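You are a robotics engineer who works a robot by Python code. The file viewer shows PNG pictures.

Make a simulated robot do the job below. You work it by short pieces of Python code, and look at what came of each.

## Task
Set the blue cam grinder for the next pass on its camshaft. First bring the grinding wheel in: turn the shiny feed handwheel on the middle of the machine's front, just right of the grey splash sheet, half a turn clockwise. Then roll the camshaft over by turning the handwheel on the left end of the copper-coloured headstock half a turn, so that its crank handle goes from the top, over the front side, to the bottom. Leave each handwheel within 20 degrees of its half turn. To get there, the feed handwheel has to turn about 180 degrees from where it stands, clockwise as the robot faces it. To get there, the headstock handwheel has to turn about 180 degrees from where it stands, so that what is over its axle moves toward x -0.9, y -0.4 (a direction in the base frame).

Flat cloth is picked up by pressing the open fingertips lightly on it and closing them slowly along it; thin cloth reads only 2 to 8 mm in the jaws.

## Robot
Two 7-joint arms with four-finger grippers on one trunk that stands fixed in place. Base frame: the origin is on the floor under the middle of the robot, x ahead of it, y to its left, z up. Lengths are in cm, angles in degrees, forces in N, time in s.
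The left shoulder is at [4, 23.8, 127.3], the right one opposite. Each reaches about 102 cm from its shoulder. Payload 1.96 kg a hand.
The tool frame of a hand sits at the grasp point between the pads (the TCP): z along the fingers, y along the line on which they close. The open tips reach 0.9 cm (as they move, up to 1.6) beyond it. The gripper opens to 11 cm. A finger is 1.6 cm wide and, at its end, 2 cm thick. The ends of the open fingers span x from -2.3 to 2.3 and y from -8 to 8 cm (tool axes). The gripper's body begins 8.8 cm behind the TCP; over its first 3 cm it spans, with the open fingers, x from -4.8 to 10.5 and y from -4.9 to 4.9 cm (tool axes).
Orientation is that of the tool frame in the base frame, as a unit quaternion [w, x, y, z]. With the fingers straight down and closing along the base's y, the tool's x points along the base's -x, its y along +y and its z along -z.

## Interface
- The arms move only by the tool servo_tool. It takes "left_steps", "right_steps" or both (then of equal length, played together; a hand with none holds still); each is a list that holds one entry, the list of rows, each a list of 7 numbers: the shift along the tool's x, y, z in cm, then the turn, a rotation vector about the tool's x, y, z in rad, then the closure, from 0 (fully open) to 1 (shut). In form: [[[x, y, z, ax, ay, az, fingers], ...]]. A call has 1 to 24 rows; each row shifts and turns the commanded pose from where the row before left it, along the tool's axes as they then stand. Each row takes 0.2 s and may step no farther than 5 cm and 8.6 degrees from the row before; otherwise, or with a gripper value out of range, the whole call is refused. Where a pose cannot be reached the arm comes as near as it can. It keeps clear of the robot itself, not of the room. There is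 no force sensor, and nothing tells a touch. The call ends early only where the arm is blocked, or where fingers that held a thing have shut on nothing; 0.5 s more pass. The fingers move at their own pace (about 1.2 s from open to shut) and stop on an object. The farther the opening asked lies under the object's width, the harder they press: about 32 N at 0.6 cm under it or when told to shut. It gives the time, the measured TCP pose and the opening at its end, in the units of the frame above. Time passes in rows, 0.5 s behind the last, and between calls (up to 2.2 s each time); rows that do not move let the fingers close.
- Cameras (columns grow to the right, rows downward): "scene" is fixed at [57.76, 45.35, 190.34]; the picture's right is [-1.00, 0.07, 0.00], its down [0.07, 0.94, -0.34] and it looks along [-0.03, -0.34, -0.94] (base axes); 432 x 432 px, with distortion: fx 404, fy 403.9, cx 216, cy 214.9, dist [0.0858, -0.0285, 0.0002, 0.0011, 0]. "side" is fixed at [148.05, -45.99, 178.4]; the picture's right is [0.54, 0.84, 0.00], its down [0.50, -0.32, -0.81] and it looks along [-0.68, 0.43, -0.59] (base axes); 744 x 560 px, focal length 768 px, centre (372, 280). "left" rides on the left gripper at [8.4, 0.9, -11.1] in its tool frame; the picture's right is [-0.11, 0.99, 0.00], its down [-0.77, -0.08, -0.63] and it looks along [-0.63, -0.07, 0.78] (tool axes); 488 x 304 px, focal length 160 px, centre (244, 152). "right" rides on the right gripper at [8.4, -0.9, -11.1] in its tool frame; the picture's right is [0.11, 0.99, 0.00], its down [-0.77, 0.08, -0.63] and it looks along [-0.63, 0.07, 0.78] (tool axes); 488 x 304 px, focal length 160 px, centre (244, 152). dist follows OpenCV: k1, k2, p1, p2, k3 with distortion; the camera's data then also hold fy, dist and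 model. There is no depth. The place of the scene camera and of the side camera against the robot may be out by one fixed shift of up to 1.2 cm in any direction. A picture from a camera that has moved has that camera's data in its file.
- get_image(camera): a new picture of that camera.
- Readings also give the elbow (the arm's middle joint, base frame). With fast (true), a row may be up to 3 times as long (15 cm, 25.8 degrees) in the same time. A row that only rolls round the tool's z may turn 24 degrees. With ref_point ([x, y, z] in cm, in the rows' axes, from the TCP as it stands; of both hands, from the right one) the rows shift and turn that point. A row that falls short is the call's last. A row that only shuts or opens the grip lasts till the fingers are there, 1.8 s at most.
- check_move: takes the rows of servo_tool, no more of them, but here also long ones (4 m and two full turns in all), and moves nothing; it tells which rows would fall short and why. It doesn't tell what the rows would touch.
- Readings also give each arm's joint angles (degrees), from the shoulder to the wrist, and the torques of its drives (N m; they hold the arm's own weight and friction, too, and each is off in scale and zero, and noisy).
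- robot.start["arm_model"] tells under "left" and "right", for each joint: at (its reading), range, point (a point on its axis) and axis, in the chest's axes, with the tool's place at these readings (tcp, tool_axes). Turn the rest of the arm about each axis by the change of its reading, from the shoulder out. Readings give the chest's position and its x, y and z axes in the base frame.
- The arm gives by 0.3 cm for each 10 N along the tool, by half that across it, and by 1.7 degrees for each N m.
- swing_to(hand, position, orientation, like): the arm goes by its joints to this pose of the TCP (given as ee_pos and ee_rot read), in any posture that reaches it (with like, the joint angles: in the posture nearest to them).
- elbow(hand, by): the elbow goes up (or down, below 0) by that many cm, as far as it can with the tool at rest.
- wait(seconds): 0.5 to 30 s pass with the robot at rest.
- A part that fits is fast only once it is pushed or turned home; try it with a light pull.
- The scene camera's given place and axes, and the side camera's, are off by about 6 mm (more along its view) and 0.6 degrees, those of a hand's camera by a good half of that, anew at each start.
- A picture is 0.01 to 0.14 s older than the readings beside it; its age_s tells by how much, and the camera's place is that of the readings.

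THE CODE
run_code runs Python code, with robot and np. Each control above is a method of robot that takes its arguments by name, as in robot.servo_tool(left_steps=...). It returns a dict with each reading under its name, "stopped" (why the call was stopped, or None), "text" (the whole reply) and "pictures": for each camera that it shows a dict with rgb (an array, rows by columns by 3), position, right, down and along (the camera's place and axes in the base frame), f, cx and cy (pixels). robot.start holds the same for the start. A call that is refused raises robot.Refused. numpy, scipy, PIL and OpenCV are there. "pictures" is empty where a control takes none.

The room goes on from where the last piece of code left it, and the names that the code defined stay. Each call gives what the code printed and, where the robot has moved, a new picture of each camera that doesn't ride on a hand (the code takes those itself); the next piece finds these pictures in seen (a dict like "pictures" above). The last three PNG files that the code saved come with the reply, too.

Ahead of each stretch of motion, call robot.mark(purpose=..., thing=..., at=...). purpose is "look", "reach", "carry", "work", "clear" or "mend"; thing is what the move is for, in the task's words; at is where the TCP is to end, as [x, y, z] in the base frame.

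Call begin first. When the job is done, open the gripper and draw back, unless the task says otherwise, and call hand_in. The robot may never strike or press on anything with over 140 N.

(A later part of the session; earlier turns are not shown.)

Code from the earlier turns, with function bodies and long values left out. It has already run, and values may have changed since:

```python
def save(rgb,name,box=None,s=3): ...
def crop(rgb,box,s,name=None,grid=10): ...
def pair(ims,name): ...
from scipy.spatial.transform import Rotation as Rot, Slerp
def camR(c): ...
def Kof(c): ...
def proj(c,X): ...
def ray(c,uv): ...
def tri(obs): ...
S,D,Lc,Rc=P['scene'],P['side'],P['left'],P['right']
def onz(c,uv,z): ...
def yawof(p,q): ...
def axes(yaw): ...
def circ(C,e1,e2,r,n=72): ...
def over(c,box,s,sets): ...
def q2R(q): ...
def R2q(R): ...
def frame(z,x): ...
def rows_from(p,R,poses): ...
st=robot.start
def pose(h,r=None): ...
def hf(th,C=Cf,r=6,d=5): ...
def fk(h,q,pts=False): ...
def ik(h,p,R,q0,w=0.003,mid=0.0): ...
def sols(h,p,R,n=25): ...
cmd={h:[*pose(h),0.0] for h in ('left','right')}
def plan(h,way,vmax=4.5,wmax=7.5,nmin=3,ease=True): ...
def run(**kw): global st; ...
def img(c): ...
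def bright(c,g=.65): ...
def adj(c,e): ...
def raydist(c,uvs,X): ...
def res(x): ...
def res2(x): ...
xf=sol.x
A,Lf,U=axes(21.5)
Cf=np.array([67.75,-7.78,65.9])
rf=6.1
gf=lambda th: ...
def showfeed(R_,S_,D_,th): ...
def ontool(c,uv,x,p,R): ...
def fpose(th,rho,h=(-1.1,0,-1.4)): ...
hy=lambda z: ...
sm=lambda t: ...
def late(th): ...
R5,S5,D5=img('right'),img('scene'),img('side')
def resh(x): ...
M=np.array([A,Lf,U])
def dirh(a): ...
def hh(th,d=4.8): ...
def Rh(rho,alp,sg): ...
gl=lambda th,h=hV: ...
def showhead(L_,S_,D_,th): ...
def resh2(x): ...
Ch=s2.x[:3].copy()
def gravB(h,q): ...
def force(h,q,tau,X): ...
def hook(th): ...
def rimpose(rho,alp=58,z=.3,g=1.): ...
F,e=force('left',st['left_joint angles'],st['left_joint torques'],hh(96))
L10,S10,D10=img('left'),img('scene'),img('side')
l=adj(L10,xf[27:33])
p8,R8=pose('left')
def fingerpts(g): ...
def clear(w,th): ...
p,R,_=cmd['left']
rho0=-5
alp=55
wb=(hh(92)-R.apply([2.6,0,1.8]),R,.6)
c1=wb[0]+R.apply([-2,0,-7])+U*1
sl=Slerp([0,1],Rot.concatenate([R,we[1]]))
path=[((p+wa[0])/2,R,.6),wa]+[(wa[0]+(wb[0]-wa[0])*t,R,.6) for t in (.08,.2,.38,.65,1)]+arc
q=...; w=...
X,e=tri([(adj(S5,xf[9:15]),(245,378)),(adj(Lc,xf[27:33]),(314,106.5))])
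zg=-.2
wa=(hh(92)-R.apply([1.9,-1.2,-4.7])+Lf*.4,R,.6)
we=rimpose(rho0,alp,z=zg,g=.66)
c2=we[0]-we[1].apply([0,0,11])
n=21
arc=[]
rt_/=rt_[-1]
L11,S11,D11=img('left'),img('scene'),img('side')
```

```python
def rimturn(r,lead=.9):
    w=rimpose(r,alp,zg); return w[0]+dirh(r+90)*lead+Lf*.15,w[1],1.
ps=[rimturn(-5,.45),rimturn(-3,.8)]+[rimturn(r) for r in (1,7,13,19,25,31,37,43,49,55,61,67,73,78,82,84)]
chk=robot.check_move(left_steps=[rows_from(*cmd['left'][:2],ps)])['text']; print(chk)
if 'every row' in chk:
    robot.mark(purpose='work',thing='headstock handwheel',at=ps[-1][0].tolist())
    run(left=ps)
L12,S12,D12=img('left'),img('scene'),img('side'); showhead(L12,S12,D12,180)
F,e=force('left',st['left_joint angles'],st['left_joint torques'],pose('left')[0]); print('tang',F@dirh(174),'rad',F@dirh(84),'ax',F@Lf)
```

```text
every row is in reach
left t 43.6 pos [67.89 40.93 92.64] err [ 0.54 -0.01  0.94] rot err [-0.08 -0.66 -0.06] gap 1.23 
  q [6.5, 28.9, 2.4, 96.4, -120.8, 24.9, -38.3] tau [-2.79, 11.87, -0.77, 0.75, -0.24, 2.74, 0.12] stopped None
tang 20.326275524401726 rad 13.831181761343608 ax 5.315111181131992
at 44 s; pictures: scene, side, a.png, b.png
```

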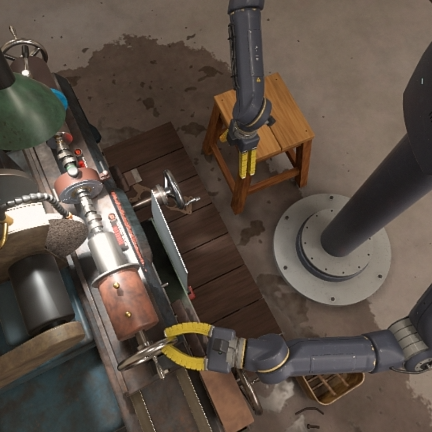

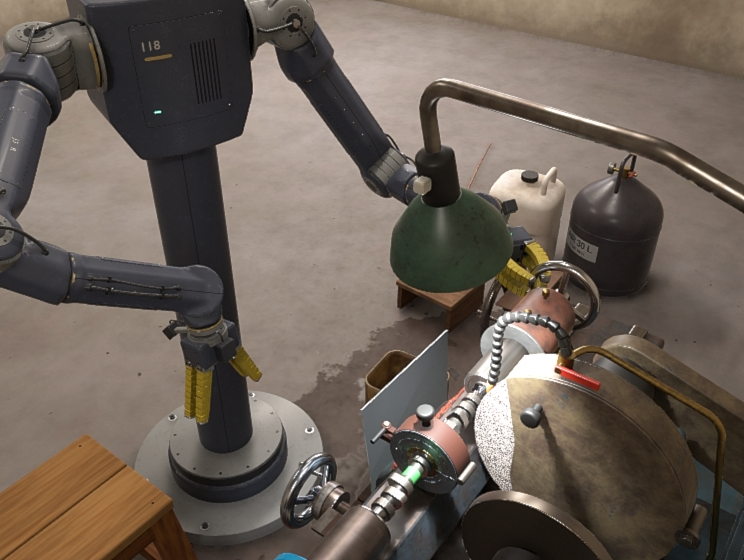

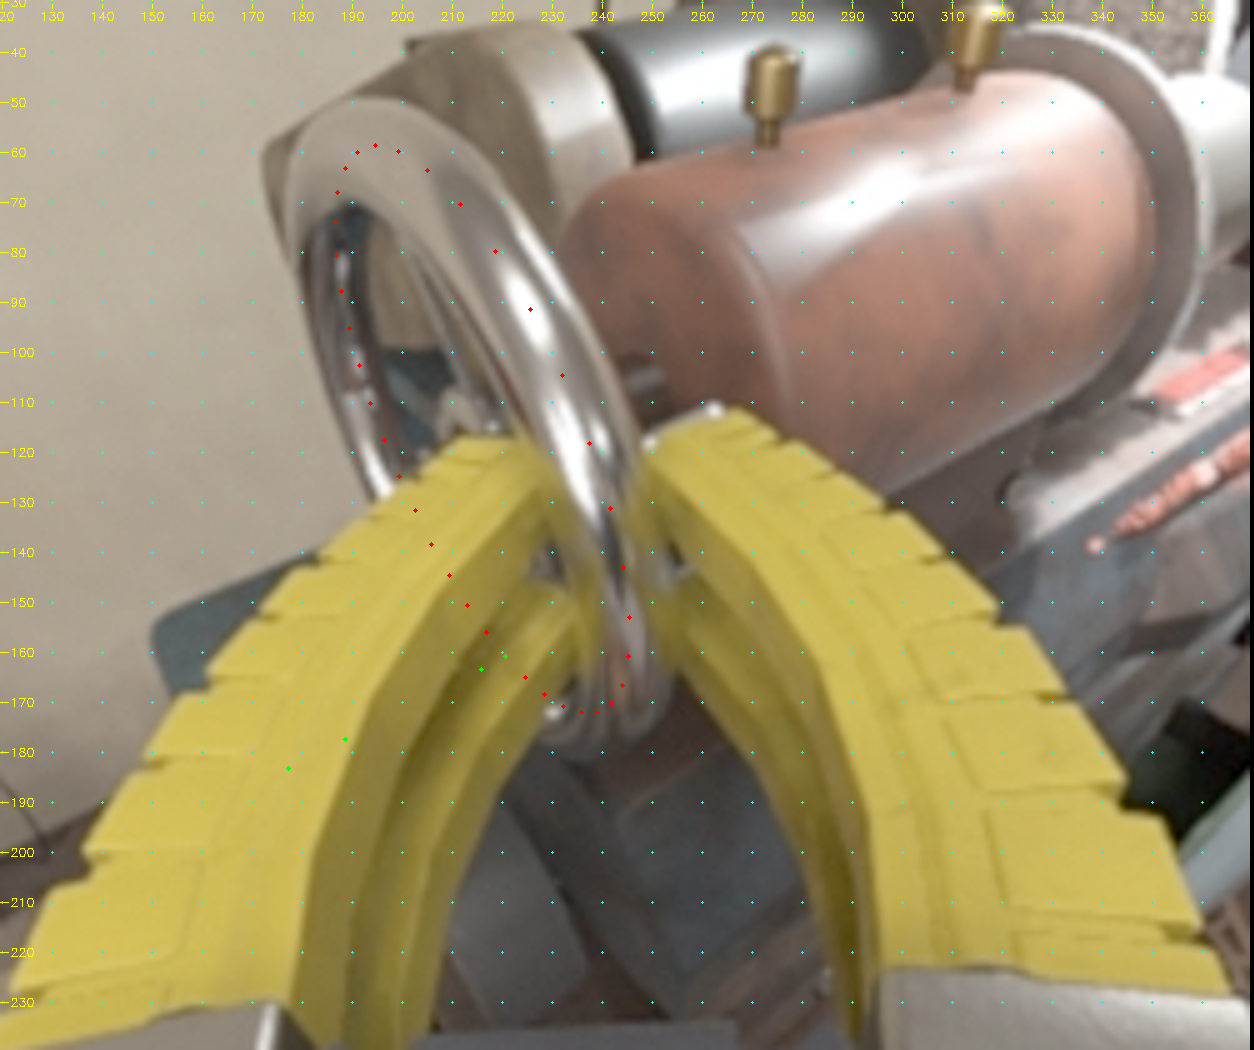

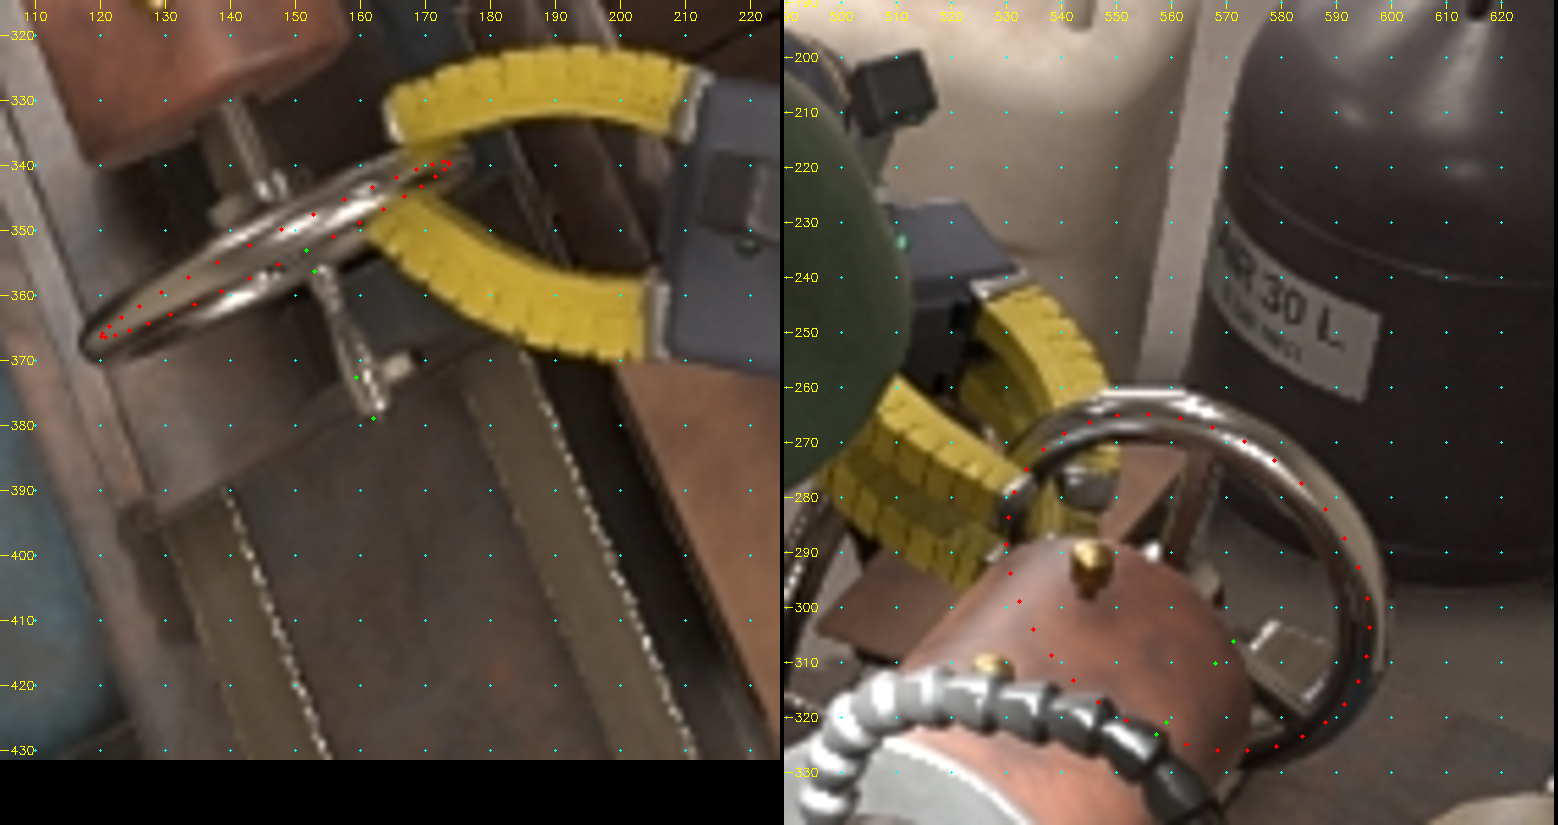

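```python
p=pose('left')[0]; R=cmd['left'][1]
pe=p+R.apply([0,0,-13])+U*11
sv=cmd['left']; cmd['left']=[p,R,.62]
ps=[(p,R,1.),(p,R,.62)]+plan('left',[(p+R.apply([0,0,-4.5]),R,.58),(pe,rimpose(70,alp)[1],0.)],vmax=3)
cmd['left']=sv
chk=robot.check_move(left_steps=[rows_from(*cmd['left'][:2],ps)])['text']; print(chk)
if 'every row' in chk:
    robot.mark(purpose='clear',thing='headstock handwheel',at=pe.tolist())
    run(left=ps)
L13,R13,S13,D13=img('left'),img('right'),img('scene'),img('side'); showhead(L13,S13,D13,180)
sf=[(circ(Cf,U,Lf,6.05,37),(255,0,0)),(np.array([hf(240.5,Cf,rf,d) for d in (0,1.2,5,6.8)]),(0,255,0))]
pair([over(bright(adj(R13,xf[21:27])),(180,130,340,220),6,sf),over(adj(S13,xf[9:15]),(135,150,235,235),6,sf)],'c.png')
```

```text
every row is in reach
left t 46.6 pos [ 55.38  43.88 104.78] err [ 0.08 -0.11  0.03] rot err [-0.18  0.1   0.24] gap 10.99 
  q [-3.7, 38.3, 20.1, 125.4, -142.3, 60.6, -9.8] tau [10.1, 19.68, 7.23, 6.06, 0.34, -1.08, 0.03] stopped None
at 47 s; pictures: scene, side, a.png, b.png, c.png
```

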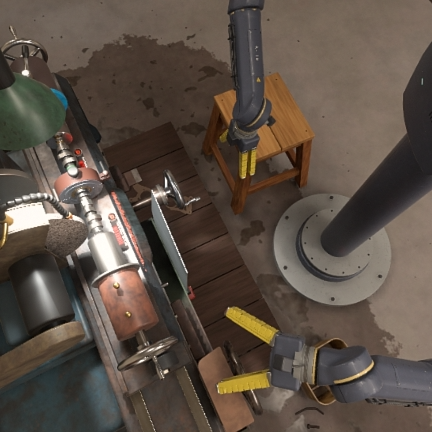

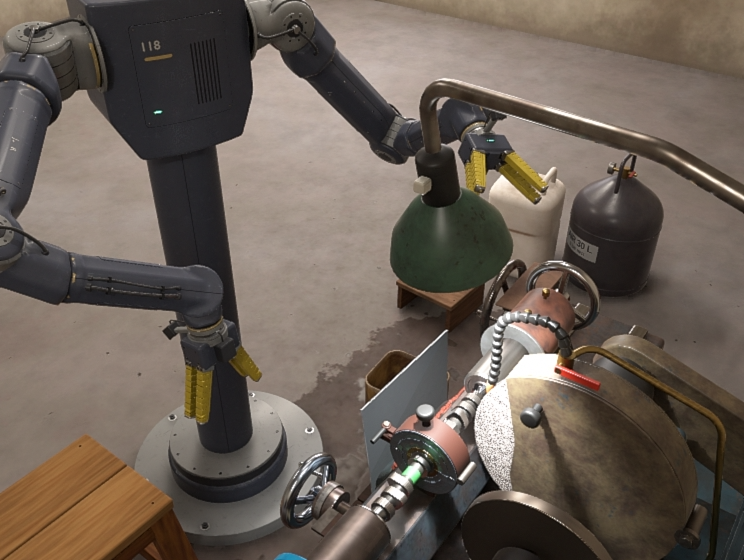

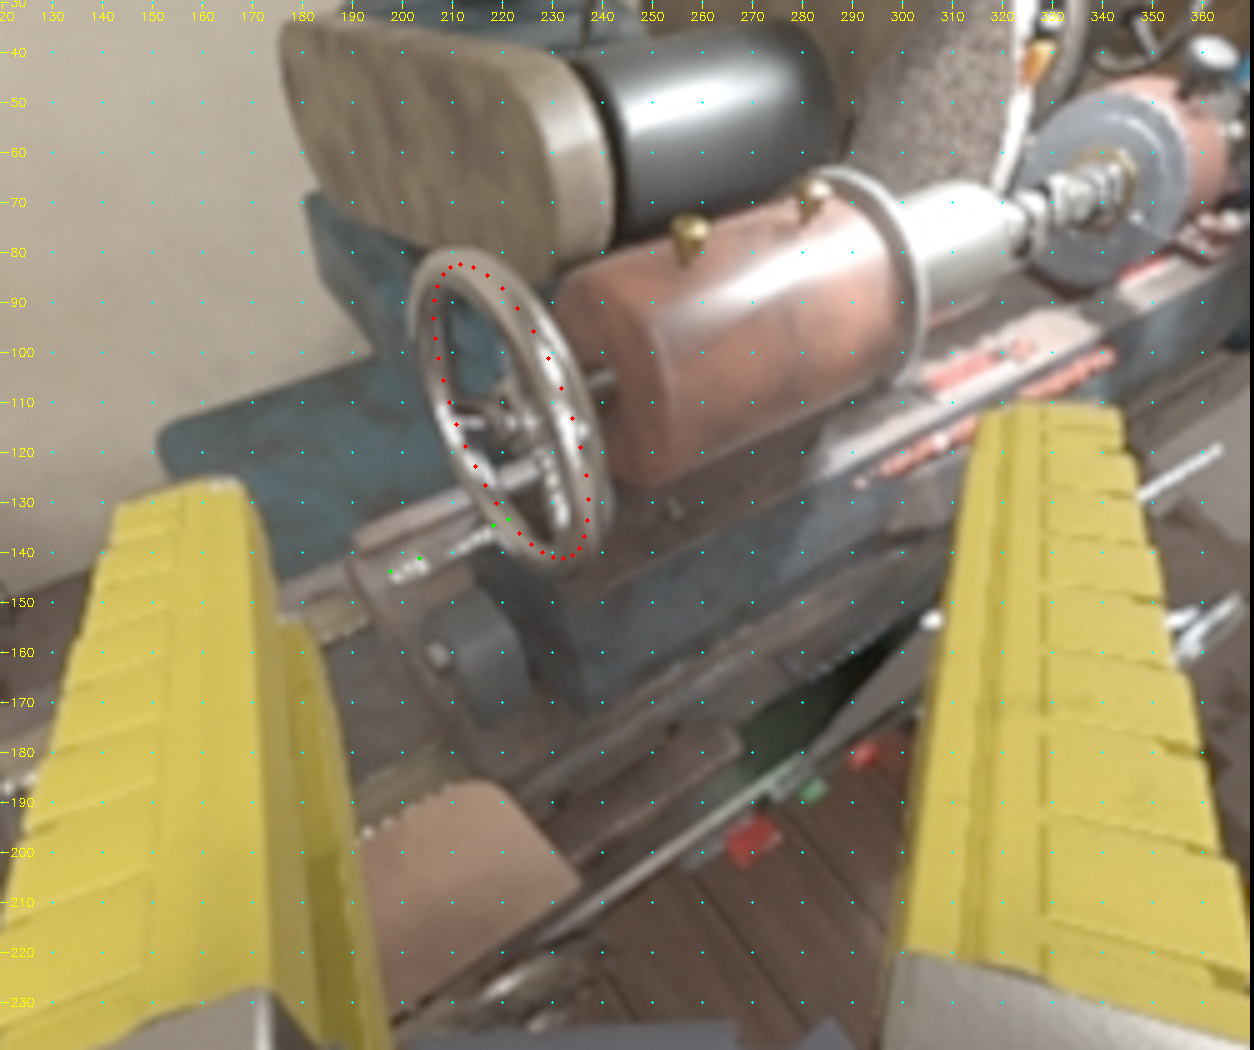

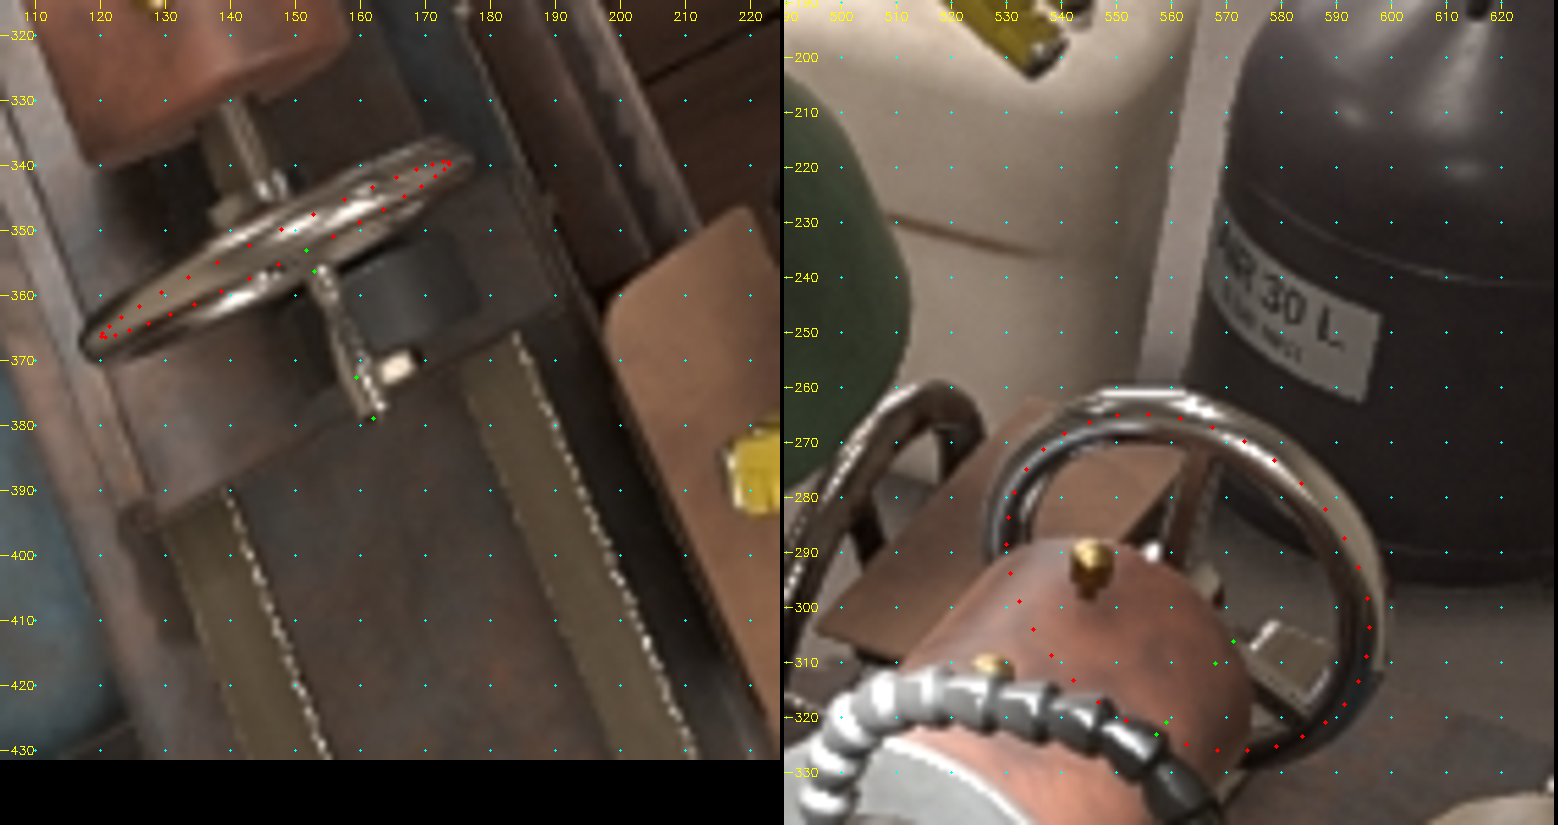

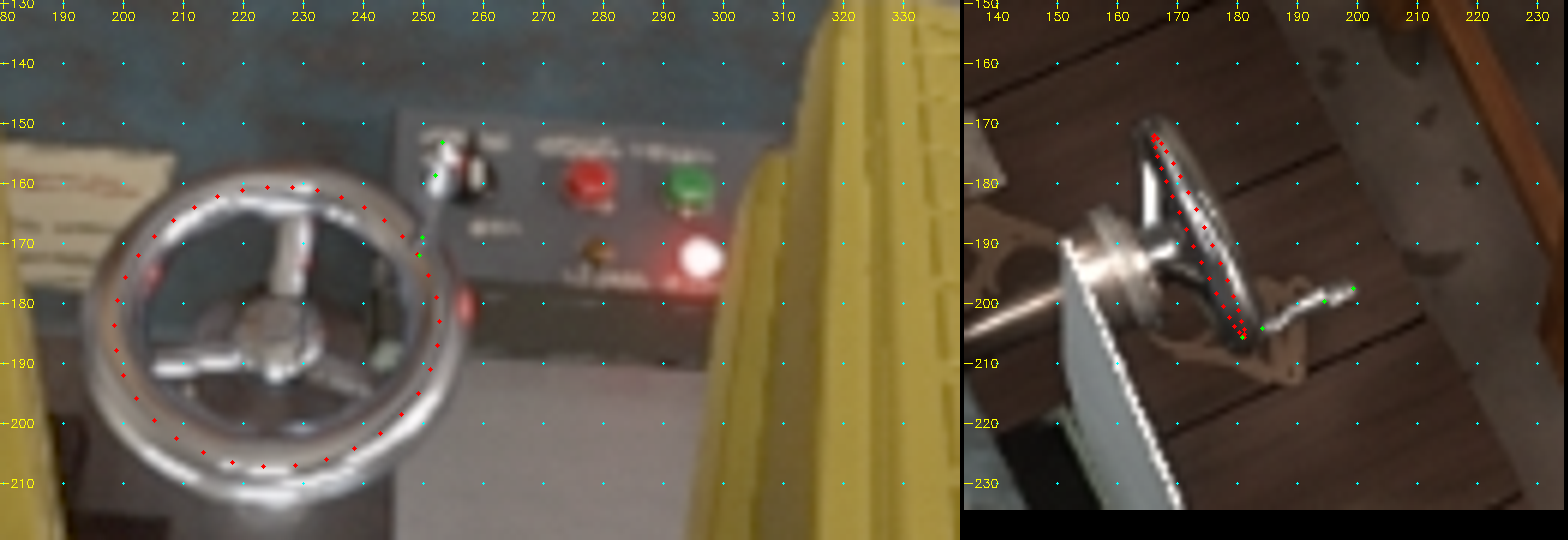

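Request:
hand_in()

```text
Handed in.
```

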